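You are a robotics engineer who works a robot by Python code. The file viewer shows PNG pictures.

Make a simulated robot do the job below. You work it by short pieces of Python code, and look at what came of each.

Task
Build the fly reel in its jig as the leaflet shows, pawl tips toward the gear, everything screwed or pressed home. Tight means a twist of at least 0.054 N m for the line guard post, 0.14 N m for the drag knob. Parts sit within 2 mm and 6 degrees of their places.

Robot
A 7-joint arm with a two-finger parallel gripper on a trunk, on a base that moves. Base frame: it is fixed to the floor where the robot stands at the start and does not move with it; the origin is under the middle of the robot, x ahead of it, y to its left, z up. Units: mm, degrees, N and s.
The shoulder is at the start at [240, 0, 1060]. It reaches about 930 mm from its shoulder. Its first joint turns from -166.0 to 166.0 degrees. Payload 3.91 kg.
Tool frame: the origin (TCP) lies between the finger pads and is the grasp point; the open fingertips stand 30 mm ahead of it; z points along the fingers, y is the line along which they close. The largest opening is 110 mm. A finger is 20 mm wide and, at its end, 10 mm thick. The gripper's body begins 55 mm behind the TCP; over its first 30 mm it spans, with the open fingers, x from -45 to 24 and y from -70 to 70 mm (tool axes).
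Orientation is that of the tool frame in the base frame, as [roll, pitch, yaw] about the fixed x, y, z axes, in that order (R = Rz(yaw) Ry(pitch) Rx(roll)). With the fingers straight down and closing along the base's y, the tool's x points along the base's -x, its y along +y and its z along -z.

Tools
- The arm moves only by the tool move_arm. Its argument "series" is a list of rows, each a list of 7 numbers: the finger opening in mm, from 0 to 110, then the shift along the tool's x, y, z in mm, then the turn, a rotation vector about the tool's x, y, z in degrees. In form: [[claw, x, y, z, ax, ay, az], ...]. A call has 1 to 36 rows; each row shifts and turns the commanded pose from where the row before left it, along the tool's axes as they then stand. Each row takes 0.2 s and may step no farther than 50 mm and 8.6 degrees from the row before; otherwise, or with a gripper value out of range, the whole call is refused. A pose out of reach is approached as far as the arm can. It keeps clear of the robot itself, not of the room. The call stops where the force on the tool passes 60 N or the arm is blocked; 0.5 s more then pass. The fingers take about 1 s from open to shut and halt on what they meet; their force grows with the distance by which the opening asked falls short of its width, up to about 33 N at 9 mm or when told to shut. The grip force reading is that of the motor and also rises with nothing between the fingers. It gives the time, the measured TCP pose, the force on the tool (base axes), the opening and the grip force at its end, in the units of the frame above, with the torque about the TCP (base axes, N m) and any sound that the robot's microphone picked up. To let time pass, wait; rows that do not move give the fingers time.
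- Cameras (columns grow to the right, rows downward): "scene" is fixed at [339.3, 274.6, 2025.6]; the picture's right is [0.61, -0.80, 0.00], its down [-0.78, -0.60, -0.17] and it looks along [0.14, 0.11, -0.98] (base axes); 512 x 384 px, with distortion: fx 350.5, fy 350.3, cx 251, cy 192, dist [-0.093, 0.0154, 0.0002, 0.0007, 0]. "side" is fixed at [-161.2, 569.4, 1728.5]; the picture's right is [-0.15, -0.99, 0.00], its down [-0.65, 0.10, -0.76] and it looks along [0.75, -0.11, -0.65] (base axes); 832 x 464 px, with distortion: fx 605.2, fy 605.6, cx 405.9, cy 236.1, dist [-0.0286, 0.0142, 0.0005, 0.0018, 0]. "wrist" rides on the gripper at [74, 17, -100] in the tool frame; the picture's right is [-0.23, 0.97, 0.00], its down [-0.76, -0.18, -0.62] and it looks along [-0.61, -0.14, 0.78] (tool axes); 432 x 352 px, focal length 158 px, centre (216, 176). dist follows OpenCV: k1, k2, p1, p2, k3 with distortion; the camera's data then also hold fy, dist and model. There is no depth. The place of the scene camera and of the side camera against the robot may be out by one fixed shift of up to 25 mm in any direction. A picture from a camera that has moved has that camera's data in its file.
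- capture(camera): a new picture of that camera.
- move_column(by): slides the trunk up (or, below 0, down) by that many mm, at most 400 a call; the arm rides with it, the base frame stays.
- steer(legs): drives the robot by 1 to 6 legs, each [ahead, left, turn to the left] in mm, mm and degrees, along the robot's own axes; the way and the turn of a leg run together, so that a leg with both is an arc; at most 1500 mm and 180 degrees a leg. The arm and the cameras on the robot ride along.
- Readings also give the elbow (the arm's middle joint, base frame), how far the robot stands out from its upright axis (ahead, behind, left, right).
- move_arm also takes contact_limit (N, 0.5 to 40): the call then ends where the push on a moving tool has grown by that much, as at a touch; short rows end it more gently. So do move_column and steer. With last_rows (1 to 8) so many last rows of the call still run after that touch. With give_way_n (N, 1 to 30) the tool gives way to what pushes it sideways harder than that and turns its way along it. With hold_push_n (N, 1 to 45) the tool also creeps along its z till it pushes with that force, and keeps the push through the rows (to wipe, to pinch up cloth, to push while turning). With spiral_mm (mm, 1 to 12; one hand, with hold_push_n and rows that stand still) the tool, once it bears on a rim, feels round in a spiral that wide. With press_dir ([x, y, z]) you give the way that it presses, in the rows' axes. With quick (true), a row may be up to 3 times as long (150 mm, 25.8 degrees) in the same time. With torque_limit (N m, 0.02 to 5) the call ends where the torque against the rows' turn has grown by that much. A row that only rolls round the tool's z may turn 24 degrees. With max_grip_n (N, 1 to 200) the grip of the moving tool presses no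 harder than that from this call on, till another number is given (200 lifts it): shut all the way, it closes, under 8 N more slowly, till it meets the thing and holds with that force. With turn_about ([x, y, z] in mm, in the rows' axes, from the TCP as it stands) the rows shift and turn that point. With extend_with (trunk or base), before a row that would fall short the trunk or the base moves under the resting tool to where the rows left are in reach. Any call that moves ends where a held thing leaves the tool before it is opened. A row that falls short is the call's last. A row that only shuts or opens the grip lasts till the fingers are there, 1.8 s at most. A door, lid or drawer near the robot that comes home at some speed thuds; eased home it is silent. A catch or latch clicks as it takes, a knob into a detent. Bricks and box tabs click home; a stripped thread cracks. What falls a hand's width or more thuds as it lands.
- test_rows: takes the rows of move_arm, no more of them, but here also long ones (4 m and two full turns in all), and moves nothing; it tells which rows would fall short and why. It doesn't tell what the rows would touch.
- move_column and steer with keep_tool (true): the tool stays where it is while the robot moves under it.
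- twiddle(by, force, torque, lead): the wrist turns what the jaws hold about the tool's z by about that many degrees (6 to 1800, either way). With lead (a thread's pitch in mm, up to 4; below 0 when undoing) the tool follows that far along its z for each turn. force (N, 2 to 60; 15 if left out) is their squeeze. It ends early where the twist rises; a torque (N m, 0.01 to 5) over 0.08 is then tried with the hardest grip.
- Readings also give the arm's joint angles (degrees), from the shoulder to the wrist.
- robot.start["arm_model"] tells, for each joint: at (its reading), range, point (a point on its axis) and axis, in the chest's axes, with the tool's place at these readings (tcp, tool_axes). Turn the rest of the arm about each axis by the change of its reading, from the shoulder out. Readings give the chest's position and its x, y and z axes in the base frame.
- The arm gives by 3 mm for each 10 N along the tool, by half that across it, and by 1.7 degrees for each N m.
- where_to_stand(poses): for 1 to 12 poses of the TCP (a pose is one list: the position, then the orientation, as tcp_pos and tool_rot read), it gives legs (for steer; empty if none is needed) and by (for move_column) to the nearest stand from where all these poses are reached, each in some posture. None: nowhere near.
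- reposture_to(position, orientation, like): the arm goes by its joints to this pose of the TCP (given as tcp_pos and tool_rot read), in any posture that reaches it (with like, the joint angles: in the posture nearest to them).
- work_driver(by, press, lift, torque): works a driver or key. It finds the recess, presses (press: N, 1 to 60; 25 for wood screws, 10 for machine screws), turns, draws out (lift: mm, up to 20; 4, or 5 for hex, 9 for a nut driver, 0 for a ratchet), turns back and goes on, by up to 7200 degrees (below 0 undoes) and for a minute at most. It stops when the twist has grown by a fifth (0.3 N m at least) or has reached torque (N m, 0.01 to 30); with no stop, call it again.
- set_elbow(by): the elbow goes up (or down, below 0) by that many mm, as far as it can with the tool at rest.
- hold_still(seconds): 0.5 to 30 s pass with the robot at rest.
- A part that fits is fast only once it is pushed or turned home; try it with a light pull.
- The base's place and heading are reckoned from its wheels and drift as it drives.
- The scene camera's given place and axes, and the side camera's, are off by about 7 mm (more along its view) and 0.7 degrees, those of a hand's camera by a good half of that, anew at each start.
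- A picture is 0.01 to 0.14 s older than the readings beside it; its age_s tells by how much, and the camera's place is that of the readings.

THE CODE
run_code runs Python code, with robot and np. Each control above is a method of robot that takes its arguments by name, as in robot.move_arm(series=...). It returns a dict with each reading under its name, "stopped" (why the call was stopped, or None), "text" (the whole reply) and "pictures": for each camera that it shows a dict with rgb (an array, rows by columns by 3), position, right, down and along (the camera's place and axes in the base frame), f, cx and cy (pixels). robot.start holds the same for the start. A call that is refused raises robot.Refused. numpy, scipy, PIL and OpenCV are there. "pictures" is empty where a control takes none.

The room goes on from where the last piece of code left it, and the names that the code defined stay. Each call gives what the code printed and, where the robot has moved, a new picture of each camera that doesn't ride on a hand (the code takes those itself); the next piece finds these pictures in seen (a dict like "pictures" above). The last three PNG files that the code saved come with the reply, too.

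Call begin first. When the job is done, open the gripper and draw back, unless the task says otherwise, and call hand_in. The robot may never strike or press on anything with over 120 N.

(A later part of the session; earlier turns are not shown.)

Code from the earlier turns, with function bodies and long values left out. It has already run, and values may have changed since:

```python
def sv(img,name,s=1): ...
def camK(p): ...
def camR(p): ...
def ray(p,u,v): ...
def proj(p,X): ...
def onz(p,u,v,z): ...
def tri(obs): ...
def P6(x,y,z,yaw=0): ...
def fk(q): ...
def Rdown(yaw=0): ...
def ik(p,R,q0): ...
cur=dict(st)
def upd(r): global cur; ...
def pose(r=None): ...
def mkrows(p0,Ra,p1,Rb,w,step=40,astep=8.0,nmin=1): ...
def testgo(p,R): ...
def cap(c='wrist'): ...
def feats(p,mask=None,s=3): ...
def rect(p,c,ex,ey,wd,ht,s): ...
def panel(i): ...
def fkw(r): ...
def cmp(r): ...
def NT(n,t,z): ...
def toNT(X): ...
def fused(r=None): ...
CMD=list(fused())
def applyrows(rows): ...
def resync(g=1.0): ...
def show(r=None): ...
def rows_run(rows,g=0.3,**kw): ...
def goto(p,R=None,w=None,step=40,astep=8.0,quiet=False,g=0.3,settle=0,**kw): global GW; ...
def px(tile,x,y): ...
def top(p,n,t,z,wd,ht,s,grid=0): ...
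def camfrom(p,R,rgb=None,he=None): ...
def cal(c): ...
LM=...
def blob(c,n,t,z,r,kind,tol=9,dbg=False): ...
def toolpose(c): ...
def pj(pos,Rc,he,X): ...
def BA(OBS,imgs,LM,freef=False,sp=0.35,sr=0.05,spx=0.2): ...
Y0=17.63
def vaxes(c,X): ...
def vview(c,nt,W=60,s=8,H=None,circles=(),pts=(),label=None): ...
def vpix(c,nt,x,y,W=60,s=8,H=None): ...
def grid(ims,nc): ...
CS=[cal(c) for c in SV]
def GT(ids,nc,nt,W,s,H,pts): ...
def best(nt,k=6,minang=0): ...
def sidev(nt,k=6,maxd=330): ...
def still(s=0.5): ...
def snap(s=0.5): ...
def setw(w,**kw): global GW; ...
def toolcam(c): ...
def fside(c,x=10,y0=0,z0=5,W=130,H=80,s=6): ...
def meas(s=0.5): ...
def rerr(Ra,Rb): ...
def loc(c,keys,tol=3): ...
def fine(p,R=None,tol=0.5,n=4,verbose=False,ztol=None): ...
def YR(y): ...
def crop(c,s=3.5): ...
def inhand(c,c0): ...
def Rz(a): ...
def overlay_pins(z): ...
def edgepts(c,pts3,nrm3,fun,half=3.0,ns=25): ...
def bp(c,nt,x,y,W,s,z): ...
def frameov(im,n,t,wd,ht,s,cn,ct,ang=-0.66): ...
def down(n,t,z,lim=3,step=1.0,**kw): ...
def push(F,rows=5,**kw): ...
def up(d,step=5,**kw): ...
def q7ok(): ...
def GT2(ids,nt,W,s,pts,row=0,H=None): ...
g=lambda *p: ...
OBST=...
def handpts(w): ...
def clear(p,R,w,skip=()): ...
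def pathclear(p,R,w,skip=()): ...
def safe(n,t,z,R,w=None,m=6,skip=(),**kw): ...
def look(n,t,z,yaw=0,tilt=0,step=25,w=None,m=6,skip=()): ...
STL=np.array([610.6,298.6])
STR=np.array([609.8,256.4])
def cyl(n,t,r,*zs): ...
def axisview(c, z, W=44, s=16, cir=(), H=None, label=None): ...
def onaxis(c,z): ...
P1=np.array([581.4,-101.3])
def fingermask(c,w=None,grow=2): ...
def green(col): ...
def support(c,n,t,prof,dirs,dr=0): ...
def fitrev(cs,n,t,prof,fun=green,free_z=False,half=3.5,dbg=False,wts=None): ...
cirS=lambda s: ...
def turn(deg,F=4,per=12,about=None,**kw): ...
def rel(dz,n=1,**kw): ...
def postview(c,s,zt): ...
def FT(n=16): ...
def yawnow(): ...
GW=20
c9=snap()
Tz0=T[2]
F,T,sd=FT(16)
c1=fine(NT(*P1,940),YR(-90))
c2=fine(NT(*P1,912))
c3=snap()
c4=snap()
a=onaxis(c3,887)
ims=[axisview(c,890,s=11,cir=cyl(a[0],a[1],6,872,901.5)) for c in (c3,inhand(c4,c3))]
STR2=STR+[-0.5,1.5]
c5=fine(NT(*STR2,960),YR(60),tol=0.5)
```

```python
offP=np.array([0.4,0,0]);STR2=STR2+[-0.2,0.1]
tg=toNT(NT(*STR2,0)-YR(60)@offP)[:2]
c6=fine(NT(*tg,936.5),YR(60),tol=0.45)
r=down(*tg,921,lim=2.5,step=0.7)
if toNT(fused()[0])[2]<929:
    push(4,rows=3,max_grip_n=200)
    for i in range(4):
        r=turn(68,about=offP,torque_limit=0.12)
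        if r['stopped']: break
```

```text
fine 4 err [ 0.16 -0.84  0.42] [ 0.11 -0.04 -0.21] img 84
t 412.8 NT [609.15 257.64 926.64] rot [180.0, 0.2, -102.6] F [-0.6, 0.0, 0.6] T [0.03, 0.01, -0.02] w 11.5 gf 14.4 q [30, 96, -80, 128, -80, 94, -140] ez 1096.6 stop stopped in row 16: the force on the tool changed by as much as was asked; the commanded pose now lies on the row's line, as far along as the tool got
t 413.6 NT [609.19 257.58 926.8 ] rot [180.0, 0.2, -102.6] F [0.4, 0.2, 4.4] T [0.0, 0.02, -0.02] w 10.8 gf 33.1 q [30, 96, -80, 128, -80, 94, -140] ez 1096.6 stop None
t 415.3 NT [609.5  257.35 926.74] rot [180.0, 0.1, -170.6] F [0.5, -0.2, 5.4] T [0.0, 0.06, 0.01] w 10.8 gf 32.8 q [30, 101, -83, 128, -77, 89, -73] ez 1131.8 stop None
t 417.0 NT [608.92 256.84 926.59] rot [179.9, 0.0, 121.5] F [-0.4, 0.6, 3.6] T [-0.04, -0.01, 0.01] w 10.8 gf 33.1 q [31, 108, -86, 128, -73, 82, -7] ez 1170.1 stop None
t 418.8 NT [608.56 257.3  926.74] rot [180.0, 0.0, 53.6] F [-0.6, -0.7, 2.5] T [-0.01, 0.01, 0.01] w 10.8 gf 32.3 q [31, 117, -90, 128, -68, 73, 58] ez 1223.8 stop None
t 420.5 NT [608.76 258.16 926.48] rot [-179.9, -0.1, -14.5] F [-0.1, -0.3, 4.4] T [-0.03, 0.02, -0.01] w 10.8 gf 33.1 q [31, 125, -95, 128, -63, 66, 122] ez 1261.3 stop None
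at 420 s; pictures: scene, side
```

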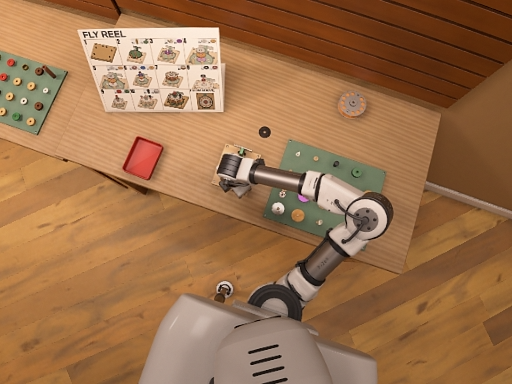

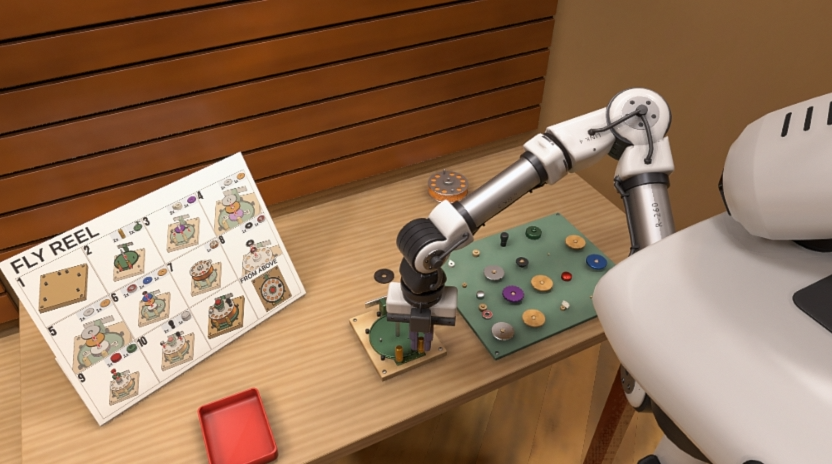

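```python
rel(1.2);setw(22);resync(1)
goto(NT(*STR2,927),YR(-60),astep=8,quiet=True,g=1)
c8=fine(NT(*STR2,926),YR(-60),tol=0.45)
r=upd(robot.twiddle(by=1440,force=15,torque=0.08,lead=0.8));print(r['text'][-120:]);resync(1);GW=20;show()
c9=snap()
sv(np.hstack([postview(c8,STR2,916.5),postview(c9,STR2,914.5)]),'a.png')
```

```text
t 421.4 NT [608.53 257.85 926.54] rot [180.0, -0.1, -14.4] F [-0.1, -0.7, 0.2] T [-0.04, -0.02, -0.02] w 10.8 gf 33.4 q [31, 124, -94, 128, -64, 67, 123] ez 1255.4 stop None
   mean F [0.34, -0.38, -0.15]
fine 4 err [-0.39 -0.19  0.26] [-0.14 -0.01  0.12] img 85
21, 0.0], [0.0, 0.0, 1.0]]
fingers rolled: 798.0
strokes: 8
stopped: the twist at the wrist rose to the torque asked for
t 490.4 NT [609.7  257.07 925.  ] rot [180.0, 0.5, 105.5] F [-0.5, 1.3, -0.1] T [-0.02, -0.02, 0.02] w 20.0 gf 0.0 q [31, 106, -85, 128, -74, 84, 9] ez 1158.9 stop the twist at the wrist rose to the torque asked for
at 491 s; pictures: scene, side, a.png
```

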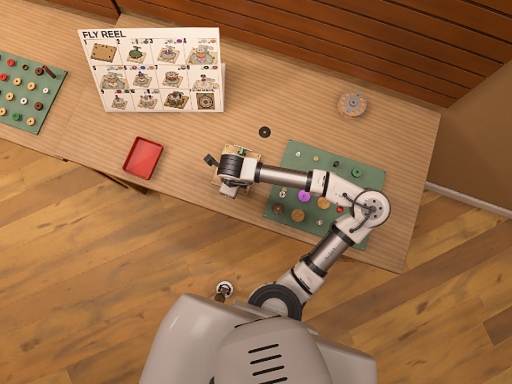

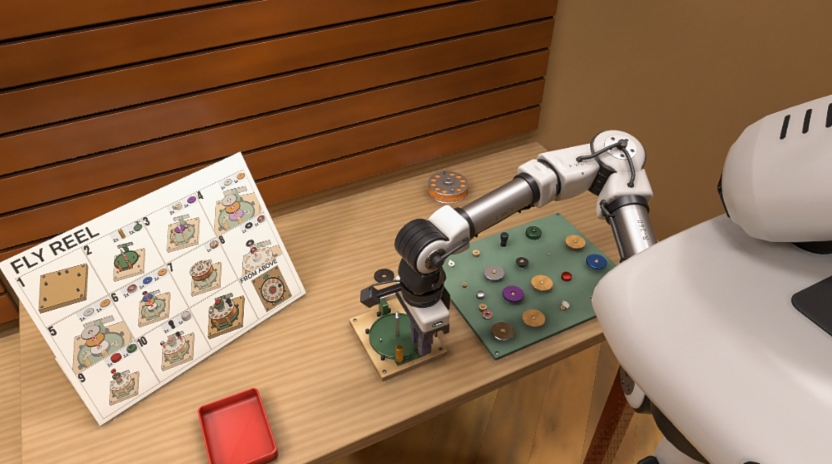

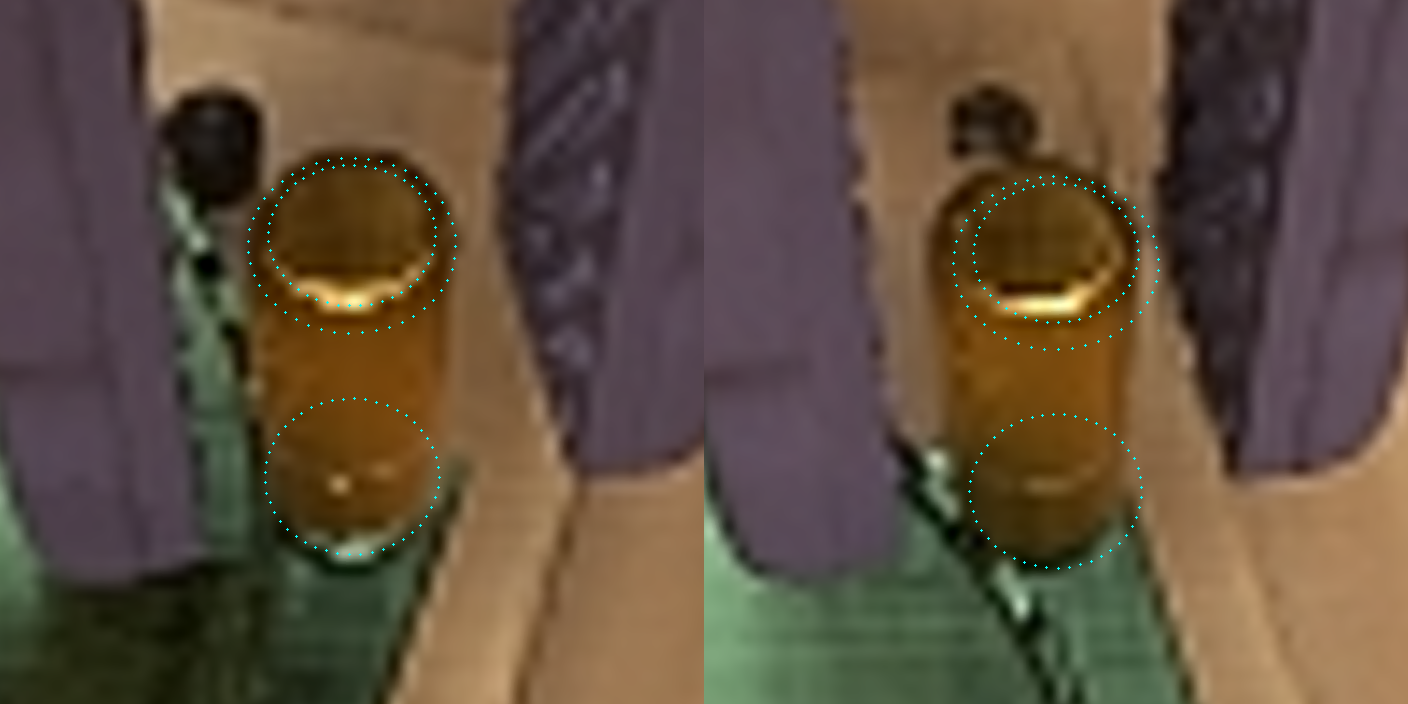

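```python
def twistcheck(goal,step=0.5,nmax=14,n=8):
    F,T0,sd=FT(12)
    setw(0,max_grip_n=200);y0=yawnow()
    for i in range(nmax):
        upd(robot.move_arm(series=[[0,0,0,0,0,0,step]]));F,T,sd=FT(n);print('  ',i,F,'Tz %.3f'%(T[2]-T0[2]),'turned',round(y0-yawnow(),1))
        if T[2]-T0[2]>goal: break
twistcheck(0.095)
setw(24);resync(1)
goto(CMD[0]+[0,0,30],step=8,quiet=True,g=1)
OBST['postR']=(*STR2,7.5,916)
STL2=STL+[0.8,1.2]
safe(*STL2,955,YR(-90),m=4)
down(*STL2,927,step=3)
c=fine(NT(*STL2,925),YR(-90),tol=0.5)
sv(postview(c,STL2,914.5),'a.png')
```

```text
0 [ 0.04 -0.48  0.05] Tz -0.014 turned 0.5
   1 [-0.   -0.24  2.62] Tz 0.050 turned 0.8
   2 [-0.17 -0.16  2.65] Tz 0.071 turned 1.1
   3 [ 0.16  0.88 -0.1 ] Tz 0.101 turned 1.6
t 512.9 NT [610.57 300.68 927.34] rot [179.8, 0.0, 107.4] F [0.5, 0.5, -0.4] T [-0.03, 0.0, 0.03] w 23.8 gf 0.0 q [23, 107, -86, 123, -74, 84, 10] ez 1162.7 stop None
fine 2 err [-0.2  -0.08 -0.67] [-0.18  0.22  0.19] img 87
at 516 s; pictures: scene, side, a.png
```

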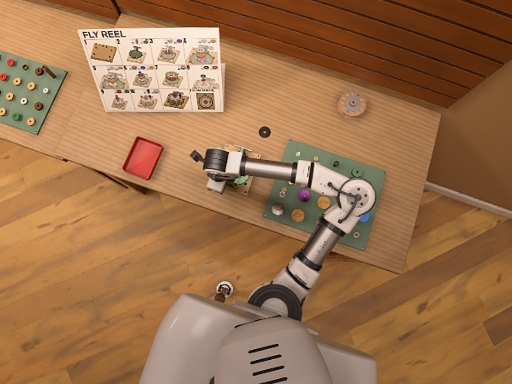

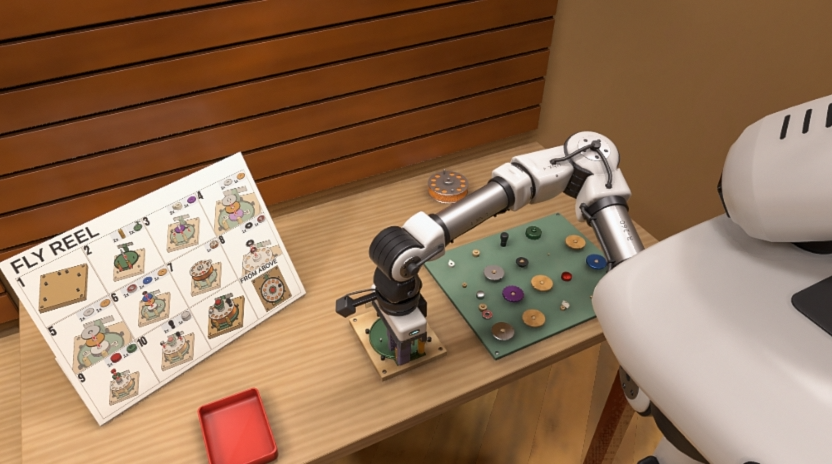

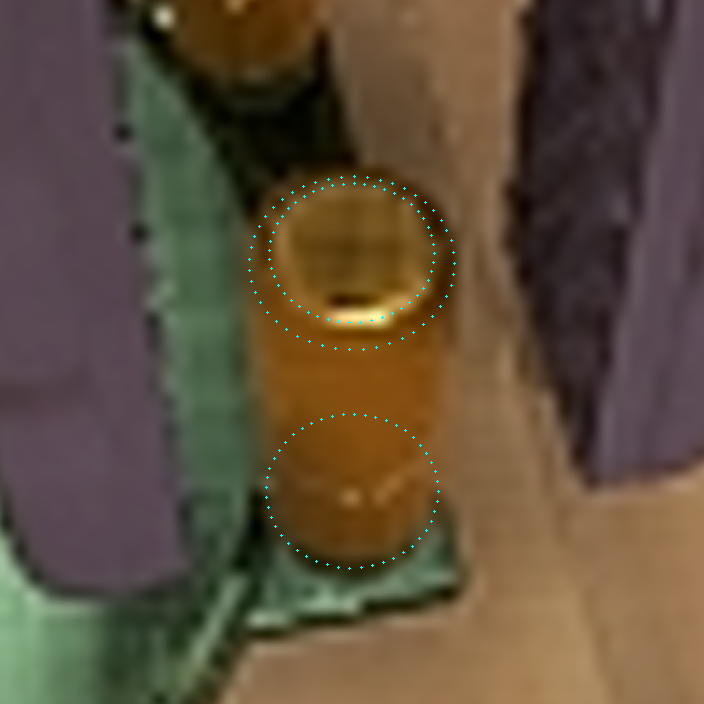

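```python
twistcheck(0.095)
setw(24);resync(1)
goto(CMD[0]+[0,0,35],step=8,quiet=True,g=1);up(35,step=20)
ids=[look(650,276,985,-180,w=110),look(650,250,985,-90),look(650,276,985,0),look(650,300,985,60)]
sv(grid([vview(CS[k],(655,276,895),130,5.5,110,label=k) for k in ids],2),'a.png')
```

```text
0 [-0.23  0.62 -0.09] Tz 0.015 turned 0.4
   1 [-0.26  0.63  0.28] Tz 0.065 turned 0.8
   2 [-0.05  0.34  0.04] Tz 0.066 turned 1.4
   3 [-0.09  0.36  0.36] Tz 0.082 turned 1.7
   4 [0.24 0.46 0.05] Tz 0.070 turned 2.2
   5 [-0.06  0.23 -0.33] Tz 0.122 turned 2.8
88 (650, 276, 985, -180) [ 28. 109. -80. 117. -68.  89.  90.] 1178.6
89 (650, 250, 985, -90) [ 30. 101. -75. 119. -73.  98.   1.] 1130.0
90 (650, 276, 985, 0) [ 26. 102. -76. 117. -73.  96. -87.] 1138.5
91 (650, 300, 985, 60) [  22.  100.  -76.  114.  -75.   99. -145.] 1126.8
at 558 s; pictures: scene, side, a.png
```

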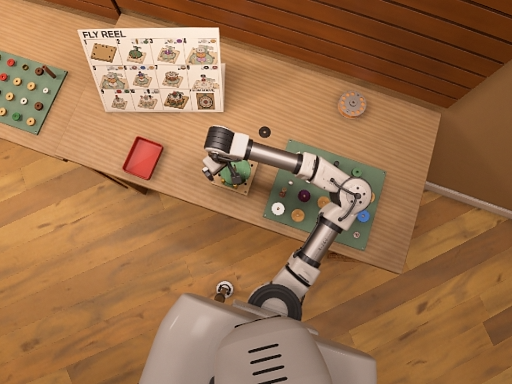

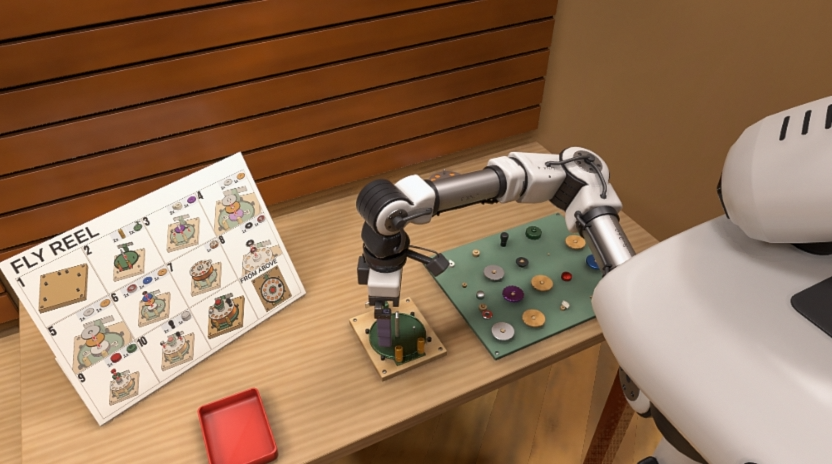

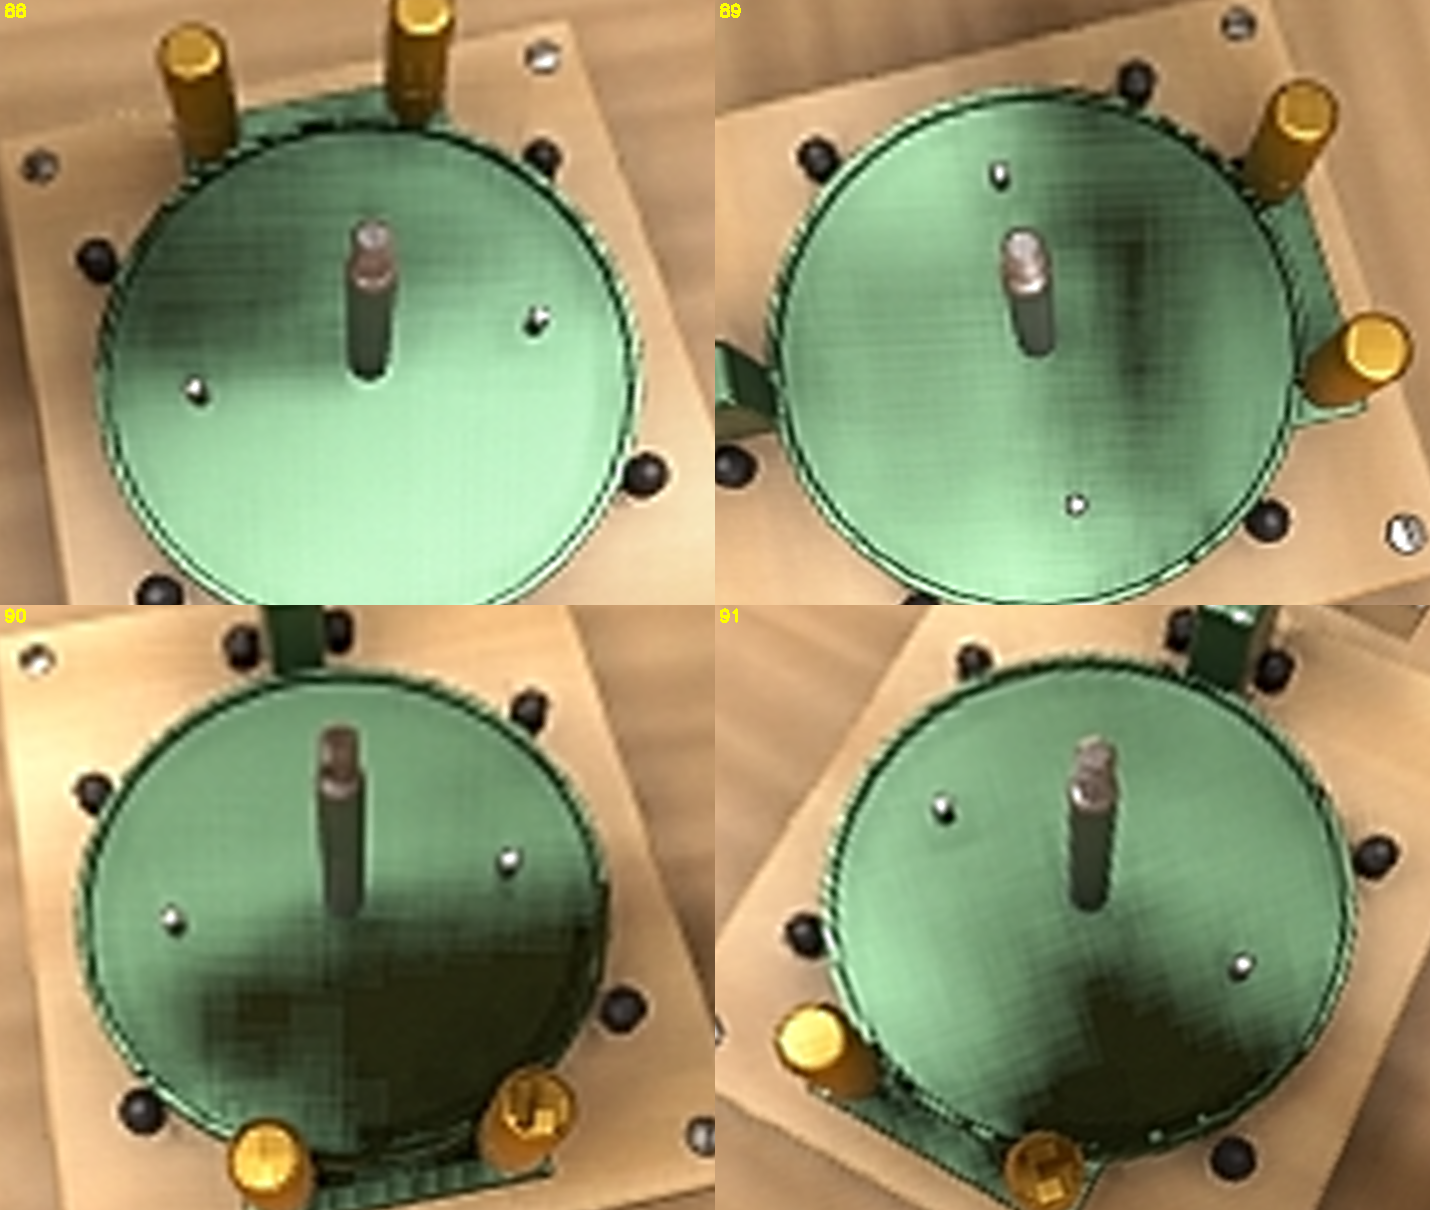

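```python
g=lambda *p:GT(ids,2,(655,276,895),130,5.5,110,p)
print('spindle top',g((372,236),(1023,245),(340,741),(1097,753)))
print('pin L',g((538,318),(1076,504),(173,917),(944,806)))
print('pin R',g((196,388),(999,171),(509,858),(1241,964)))
print('postL',g((421,8),(1376,347),(267,1158),(813,1038)))
print('postR',g((190,50),(1305,110),(535,1103),(1045,1172)))
st_=(787.3,32.4,880)
kk=sidev(st_)
imsA=[vview(CS[k],st_,26,9.5,label=k,circles=[(787.3,32.4,872,8),(787.3,32.4,880,8),(787.3,32.4,883,3.5)]) for k in kk]
sv(grid(imsA,6),'b.png')
G=np.array(LM['purple'][:2])
safe(650,200,1000,YR(0),w=54);safe(*G,980,YR(-90))
c1=fine(NT(*G,930),YR(-90))
DP=lambda z0,z1,r:[(z0,r),(z1,r)]
x=fitrev(c1,*G,DP(880,884,20.7))
print(clear(NT(*G,907),YR(-90),54,skip=('purple',)))
sv(vview(c1,(*G,882),70,10,circles=cyl(x[0],x[1],21,880,884)),'a.png')
```

```text
spindle top (array([662.62, 276.73, 942.89]), array([0.6, 0.8, 0.3, 0.9]))
pin L (array([664.07, 309.63, 886.1 ]), array([0.6, 1. , 0.1, 0.8]))
pin R (array([661.37, 244.26, 886.85]), array([0.6, 0.6, 0.2, 0.4]))
postL (array([611.1 , 299.89, 914.87]), array([0.7, 1. , 0. , 0.7]))
postR (array([609.65, 258.18, 915.67]), array([0.8, 0.9, 0.5, 0.7]))
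fine 4 err [ 0.37 -0.42 -0.34] [0.12 0.19 0.15] img 92
fit [651.05  33.73   1.14   0.  ] n [48] rms 0.22
(np.float64(9.8), 'silverF')
at 570 s; pictures: scene, side, b.png, a.png
```

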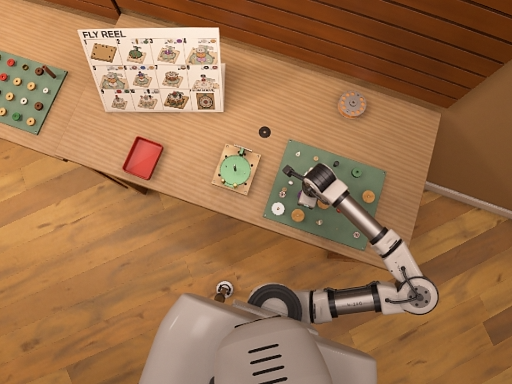

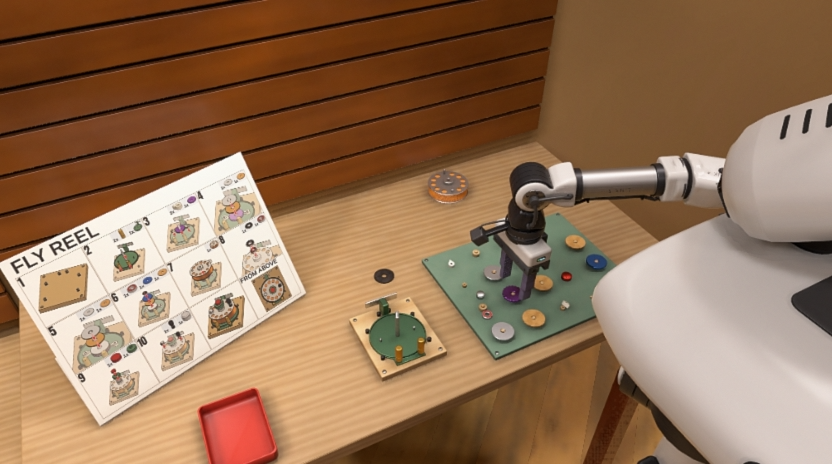

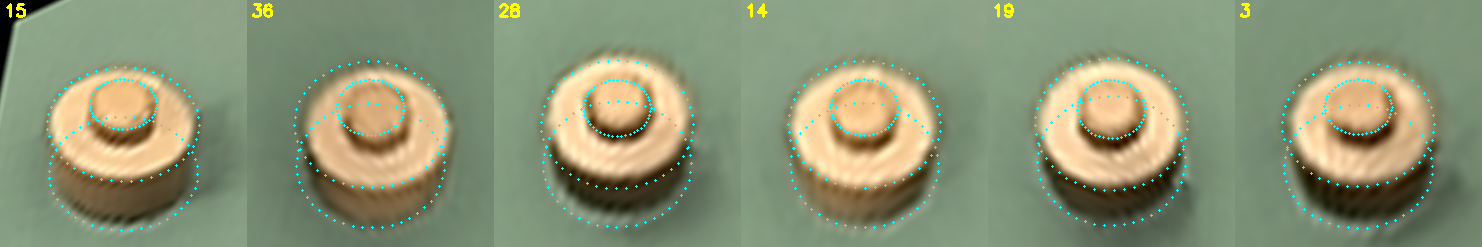

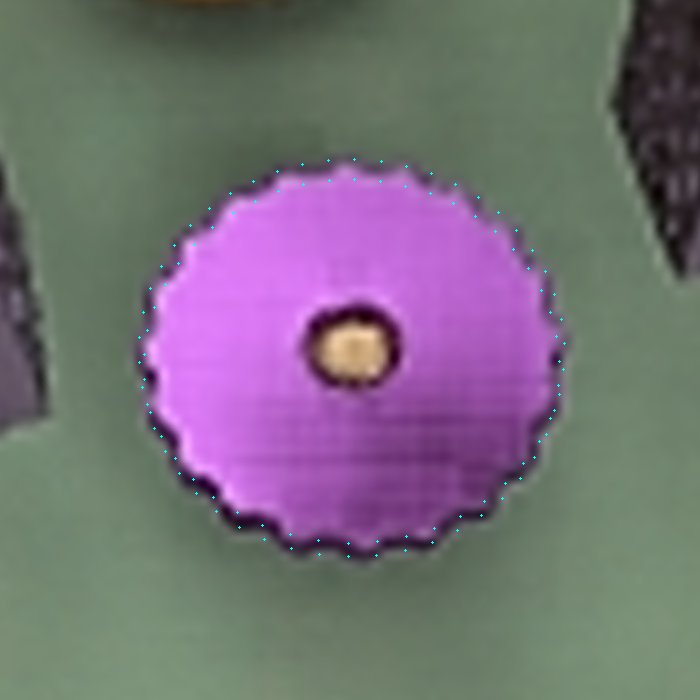

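```python
def pick(nt,z,yaw,wopen,prof,grip=15,name=None,fit=True,tol=0.45):
    R=YR(yaw);nt=np.array(nt[:2],float)
    down(*nt,z+1.5,step=3,lim=3,quiet=True)
    if cur['stopped']: raise Exception('touch on the way down')
    c=fine(NT(*nt,z),R,tol=tol,ztol=0.6)
    if fit:
        x=fitrev(c,*nt,prof);nt=x[:2]
        e=c['tR'].T@(NT(*nt,prof[0][0])-c['tp']);print('offset in tool',e)
        if abs(e[0])>0.7 or abs(e[1])>0.9:
            c=fine(NT(*nt,z),R,tol=tol,ztol=0.6);x=fitrev(c,*nt,prof);nt=x[:2];e=c['tR'].T@(NT(*nt,prof[0][0])-c['tp']);print('offset in tool',e)
    else: e=c['tR'].T@(NT(*nt,prof[0][0])-c['tp'])
    setw(2*max(p[1] for p in prof)+4);setw(0,max_grip_n=grip);c3=snap();show()
    up(8,step=2,g=0);up(32,step=10);c4=snap();show()
    if name: OBST.pop(name,None)
    e[1]=0
    d=inhand(c4,c3);q=toNT(c3['tp']+c3['tR']@e);W=2*max(p[1] for p in prof)+30
    ims=[vview(k,(q[0],q[1],prof[-1][0]),W,500/W+1e-6,circles=[(q[0],q[1],z_,r_) for z_,r_ in prof]) for k in (c,c3,d)]
    sv(np.hstack(ims),'a.png')
    return {'off':e,'c3':c3,'q':q,'prof':prof,'W':W}
H=pick(x,907.3,-90,54,DP(880,884,21),name='purple')
```

```text
fine 4 err [-0.21  0.3  -0.18] [0.13 0.17 0.1 ] img 93
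fit [651.36  33.74   0.73   0.  ] n [37] rms 0.29
offset in tool [-0.38  0.58 27.12]
t 577.8 NT [650.64  34.66 907.09] rot [-180.0, 0.3, 107.7] F [-1.0, -0.2, -0.6] T [-0.05, 0.03, -0.02] w 40.6 gf 13.0 q [69, 104, -86, 133, -77, 83, -27] ez 1146.6 stop None
t 580.6 NT [652.17  33.8  946.98] rot [-180.0, 0.3, 107.7] F [1.0, -0.3, -0.7] T [-0.02, -0.03, -0.02] w 40.6 gf 12.6 q [70, 107, -80, 131, -71, 86, -28] ez 1164.2 stop None
at 581 s; pictures: scene, side, a.png
```

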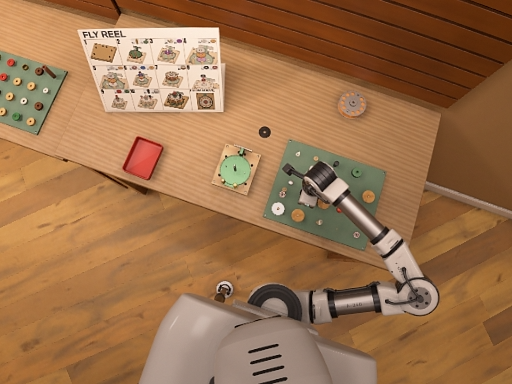

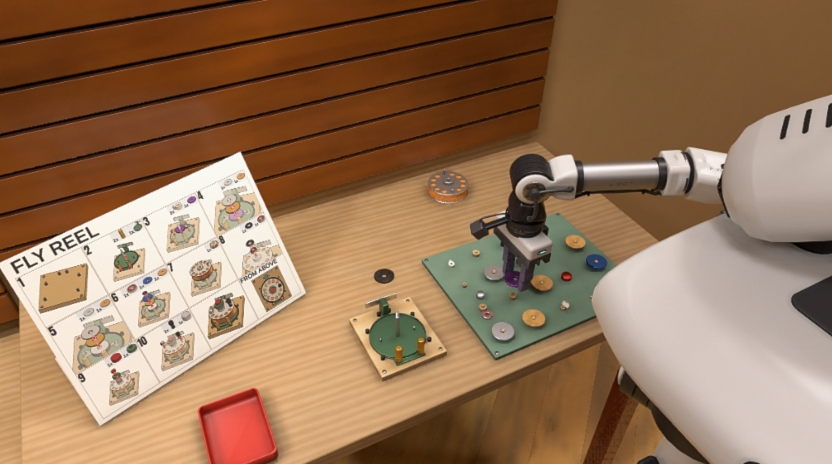

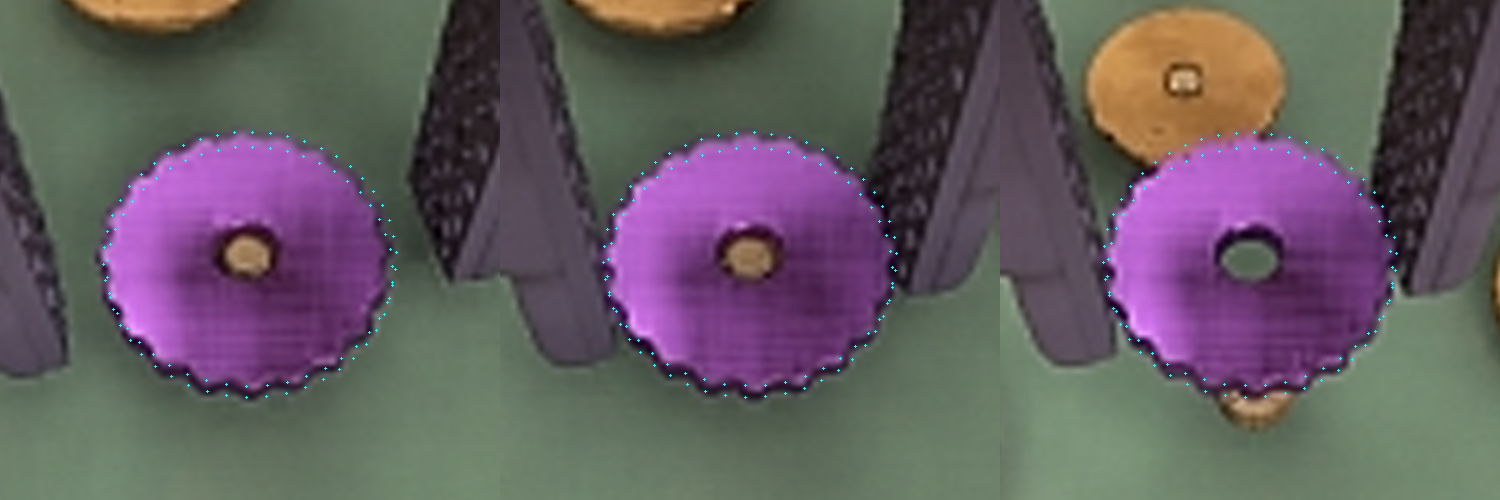

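```python
SP=np.array([662.6,276.75])
def spview(c,W=36,s=14,z=940): return vview(c,(*SP,z),W,s,circles=[(*SP,943,2.3),(*SP,930,4)])
def tcp_for(H,nt,zb,R): return NT(nt[0],nt[1],zb)-R@H['off']
def tospindle(H,yaw=-90,zsafe=1025):
    R=YR(yaw);p=toNT(CMD[0]);safe(p[0],p[1],zsafe,CMD[1])
    safe(*SP,zsafe,R)
    c0=snap()
    c1=fine(tcp_for(H,SP,946,R),R,tol=0.45)
    q=toNT(tcp_for(H,SP,935,R));down(*q,lim=2,step=0.8)
    c2=snap();print('disc centre',toNT(c2['tp']+c2['tR']@H['off']))
    sv(np.hstack([spview(c) for c in (c0,c1,c2)]),'a.png')
tospindle(H)
```

```text
fine 2 err [-0.04 -0.11 -0.26] [-0.02  0.1   0.03] img 97
t 591.7 NT [661.97 277.95 961.49] rot [-179.9, 0.0, 107.7] F [0.4, 1.6, -0.6] T [0.01, -0.01, 0.02] w 40.6 gf 13.5 q [27, 107, -83, 116, -71, 88, 0] ez 1164.8 stop None
disc centre [661.61 277.49 934.44]
at 592 s; pictures: scene, side, a.png
```

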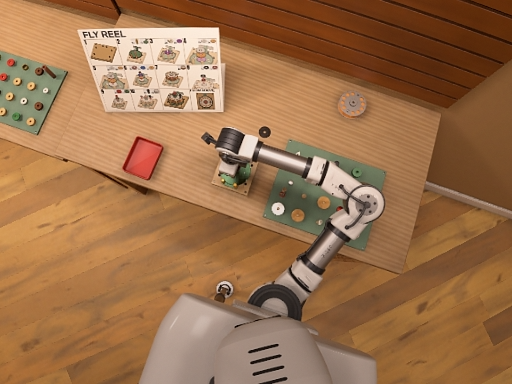

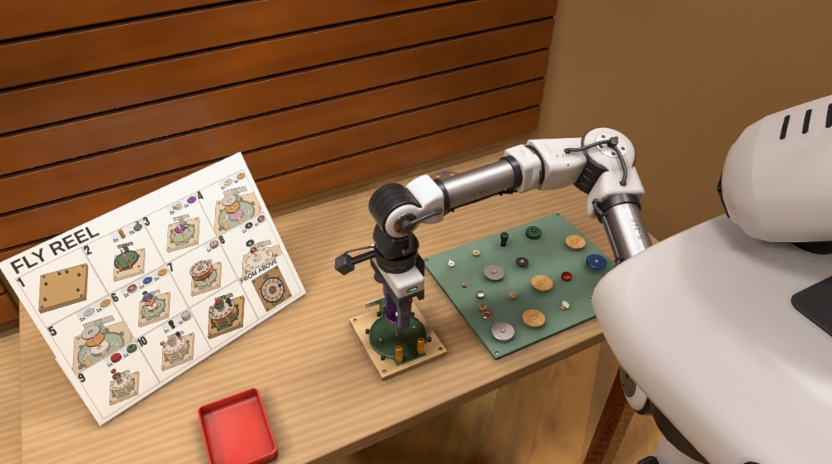

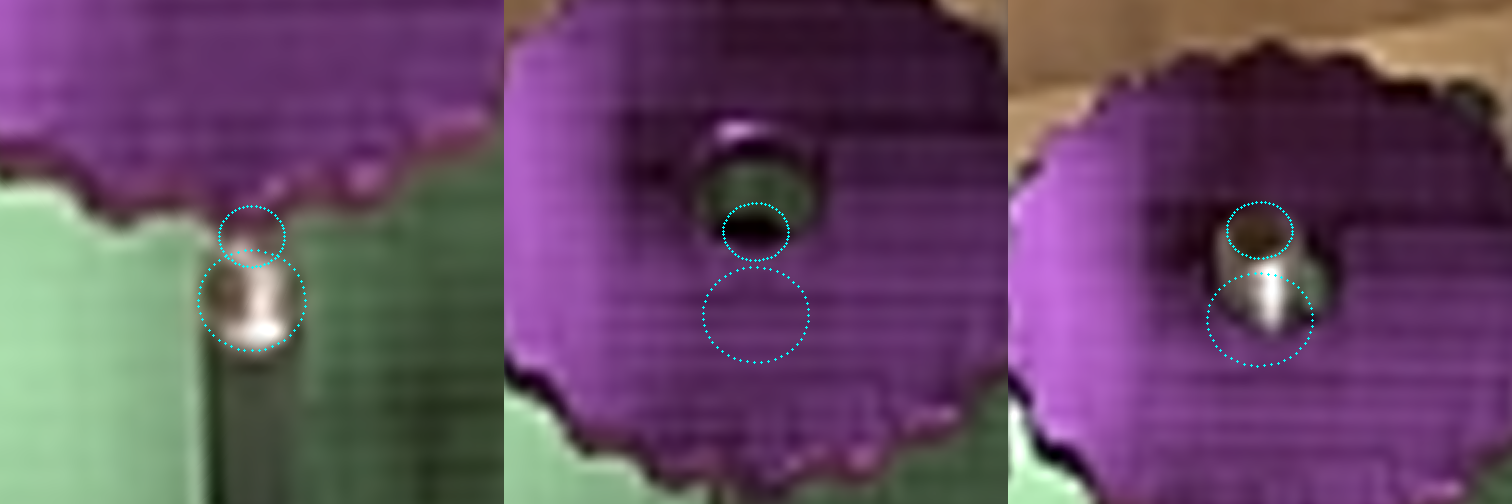

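```python
def slide(H,nt,zb_end,R,seg=6,lim=3,step=1.5,verbose=True):
    tgt=tcp_for(H,nt,zb_end,R)
    while True:
        m,Rm=fused();z=max(tgt[2],m[2]-seg)
        e=tgt-m;mv=np.r_[0.6*e[:2],z-m[2]]
        r=rows_run(mkrows(CMD[0],CMD[1],CMD[0]+mv,CMD[1],GW,step),g=0,contact_limit=lim)
        m,Rm=fused();b=toNT(m+Rm@H['off'])
        if verbose: print('   bottom',b,'F',r['contact_force'],'STOP' if r['stopped'] else '')
        if r['stopped'] or z==tgt[2]: resync(1);return b,bool(r['stopped'])
R=YR(-90)
fine(tcp_for(H,SP,933.5,R),R,tol=0.4)
b,stp=slide(H,SP,882,R)
c=snap();sv(vview(c,(*SP,890),90,8),'a.png')
```

```text
fine 4 err [-0.57 -0.27 -0.25] [-0.03  0.11  0.08] img 99
   bottom [663.74 276.7  928.08] F [-0.6, -0.3, 0.3] 
   bottom [663.36 276.68 922.06] F [-0.3, 0.9, -0.4] 
   bottom [662.34 277.22 915.7 ] F [0.3, -0.7, -0.5] 
   bottom [662.17 276.75 909.35] F [-0.7, 0.1, -0.2] 
   bottom [662.93 277.28 903.37] F [-0.1, -0.4, 0.0] 
   bottom [662.3  276.05 897.98] F [0.2, -0.2, -0.6] 
   bottom [662.39 277.14 890.97] F [1.1, -0.5, 0.0] 
   bottom [662.44 276.72 885.97] F [0.8, -0.4, -0.1] 
   bottom [662.38 277.14 881.78] F [-0.3, 0.3, -1.4]
at 609 s; pictures: scene, side, a.png
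```

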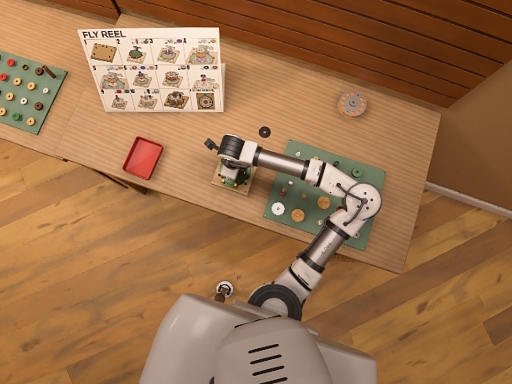

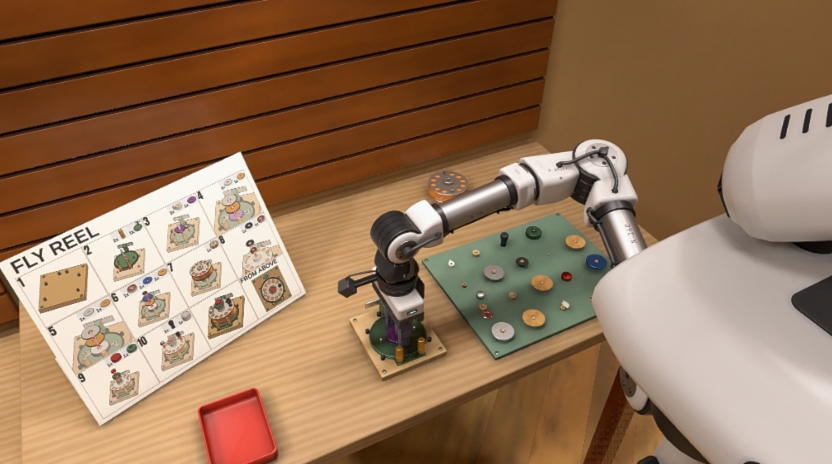

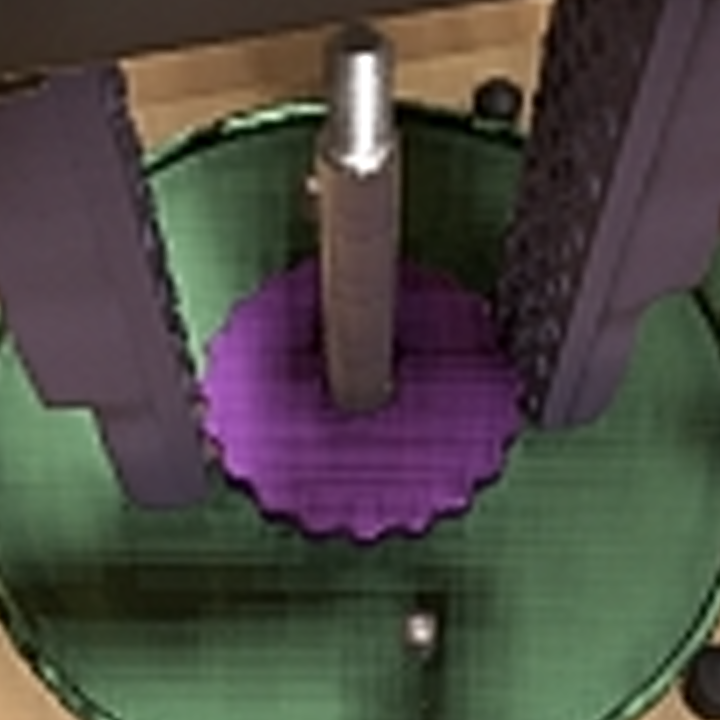

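```python
p=toNT(CMD[0]);down(p[0],p[1],p[2]-4,lim=2.5,step=0.5)
setw(50);c=snap()
def lift_out(z=985): 
    p=toNT(CMD[0]);goto(NT(p[0],p[1],z),step=10,quiet=True,g=0.7)
lift_out()
c2=snap()
sv(np.hstack([vview(k,(*SP,882),70,10,circles=cyl(*SP,21,879,883)) for k in (c,c2)]),'a.png')
safe(*SP,1000,YR(-90));
PW2=np.array([781.0,96.0])
ids=[look(770,96,935,-90,w=60),look(770,96,935,0),look(790,96,935,-180)]
sv(np.hstack([top(CS[k],783,96,880,36,36,14,5) for k in ids]),'b.png')
```

```text
t 610.6 NT [662.91 277.   907.9 ] rot [180.0, -0.1, 107.5] F [0.2, -0.3, 0.7] T [0.04, 0.03, 0.03] w 40.6 gf 13.5 q [27, 103, -89, 118, -78, 85, 1] ez 1135.4 stop stopped in row 4: the force on the tool changed by as much as was asked; the commanded pose now lies on the row's line, as far along as the tool got
103 (770, 96, 935, -90) [ 49. 101. -85. 108. -78.  91. -29.] 1125.6
104 (770, 96, 935, 0) [  48.   96.  -82.  109.  -82.   96. -118.] 1097.6
105 (790, 96, 935, -180) [  46.   88.  -73.  107.  -87.  106. -172.] 1035.1
at 625 s; pictures: scene, side, a.png, b.png
```

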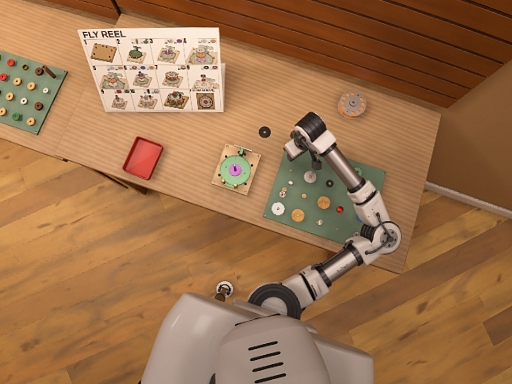

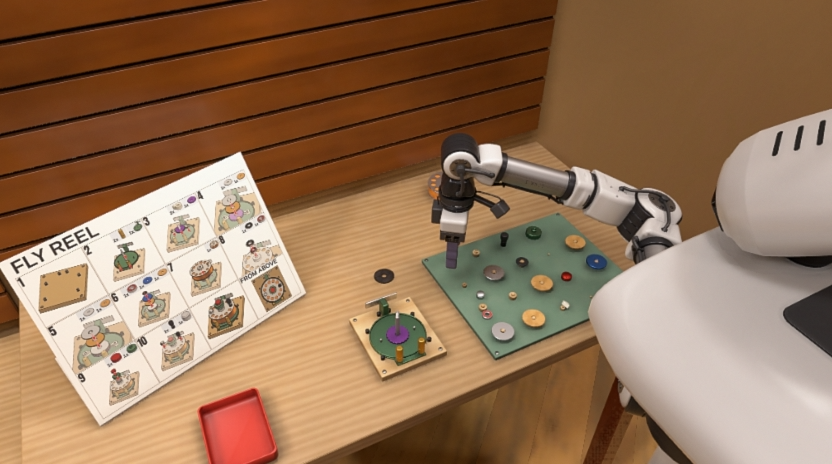

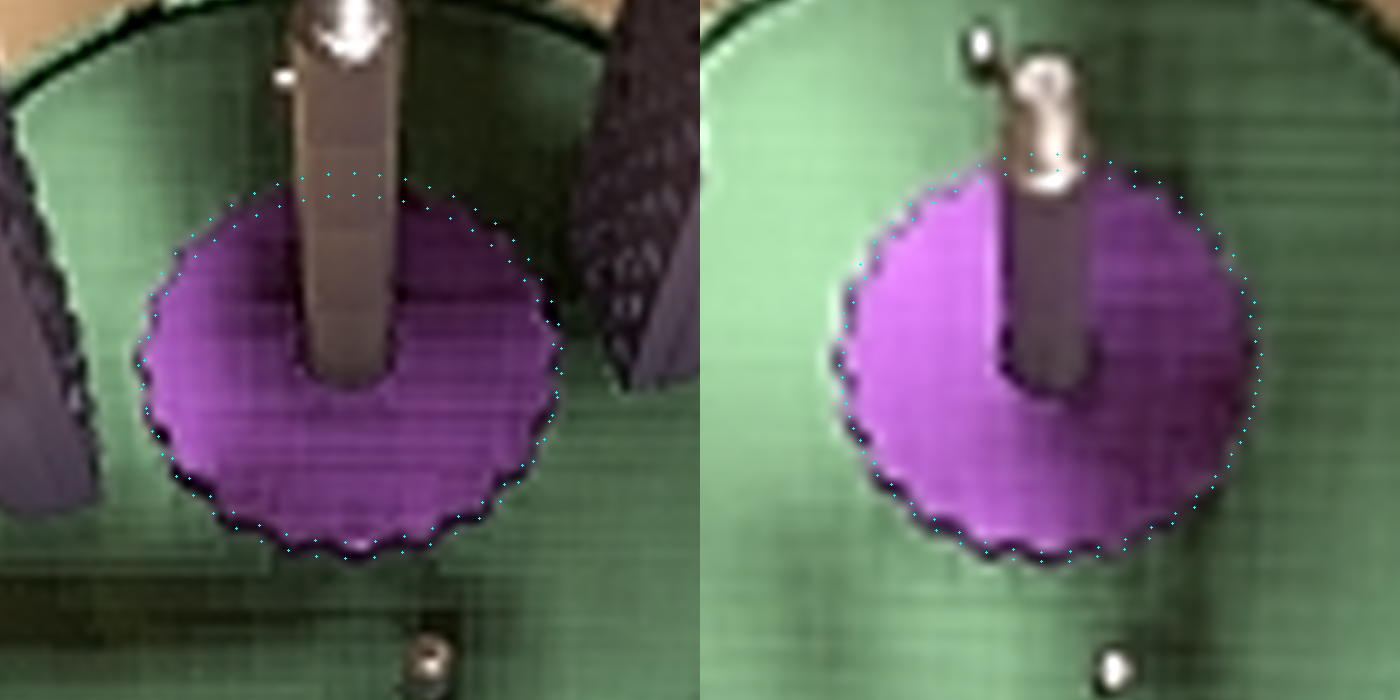

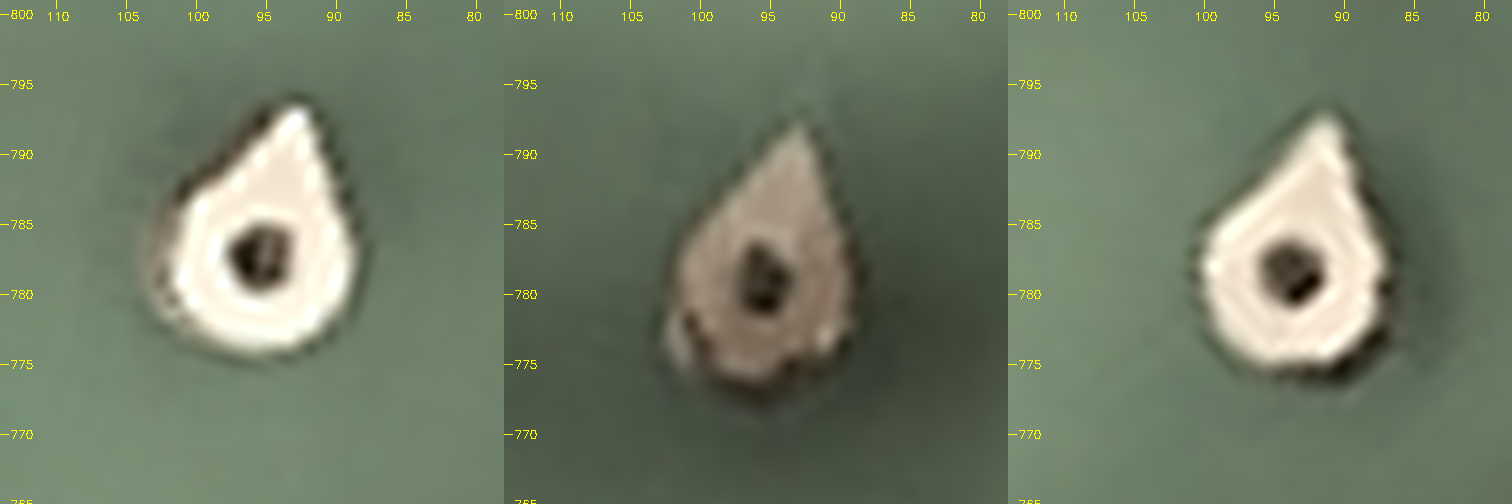

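```python
show();resync(1)
def tp(c,n,t,z,W,s,x,y): return (c,*proj(c,NT(n+W/2-(y+.5)/s,t+W/2-(x+.5)/s,z))[0])
for nm,pts in [('hole',[(261,257),(765-504,278),(1292-1008,272)]),('tip',[(297,103),(799-504,122),(1327-1008,113)])]:
    X,e=tri([tp(CS[k],783,96,880,36,14,*q) for k,q in zip(ids,pts)]);print(nm,toNT(X),np.round(e,1))
_goto0=goto
def yaw_of(R): return np.degrees(np.arctan2(-R[1,0],-R[0,0]))
def goto(p,R=None,**kw):
    if R is not None:
        d=(yaw_of(R)-yaw_of(CMD[1])+180)%360-180;q7=cur['joint angles'][6]-d
        if abs(d)>100 and (abs(q7)>150 or abs(d)>170):
            alt=d-360*np.sign(d);d=d if abs(q7)<abs(cur['joint angles'][6]-alt) else alt
            r=_goto0((CMD[0]+np.array(p))/2,Rz(d/2)@CMD[1],**{**kw,'quiet':True})
            if r['stopped']: return r
    return _goto0(p,R,**kw)
safe(785,96,945,YR(-60));show()
```

```text
t 625.5 NT [776.82  94.97 934.96] rot [-179.9, 0.0, -108.5] F [0.4, -0.7, 0.9] T [0.01, -0.02, -0.02] w 59.7 gf 0.0 q [46, 88, -73, 107, -87, 106, -172] ez 1035.1 stop None
hole [782.47  94.57 877.55] [0.3 0.5 0.2]
tip [793.74  92.04 877.77] [0.3 0.6 0.3]
t 629.6 NT [784.    96.66 943.84] rot [180.0, -0.2, 137.7] F [-0.1, -0.3, 0.1] T [-0.01, 0.03, 0.03] w 59.7 gf 0.0 q [47, 102, -82, 104, -76, 94, -62] ez 1114.9 stop None
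at 630 s; pictures: scene, side
```

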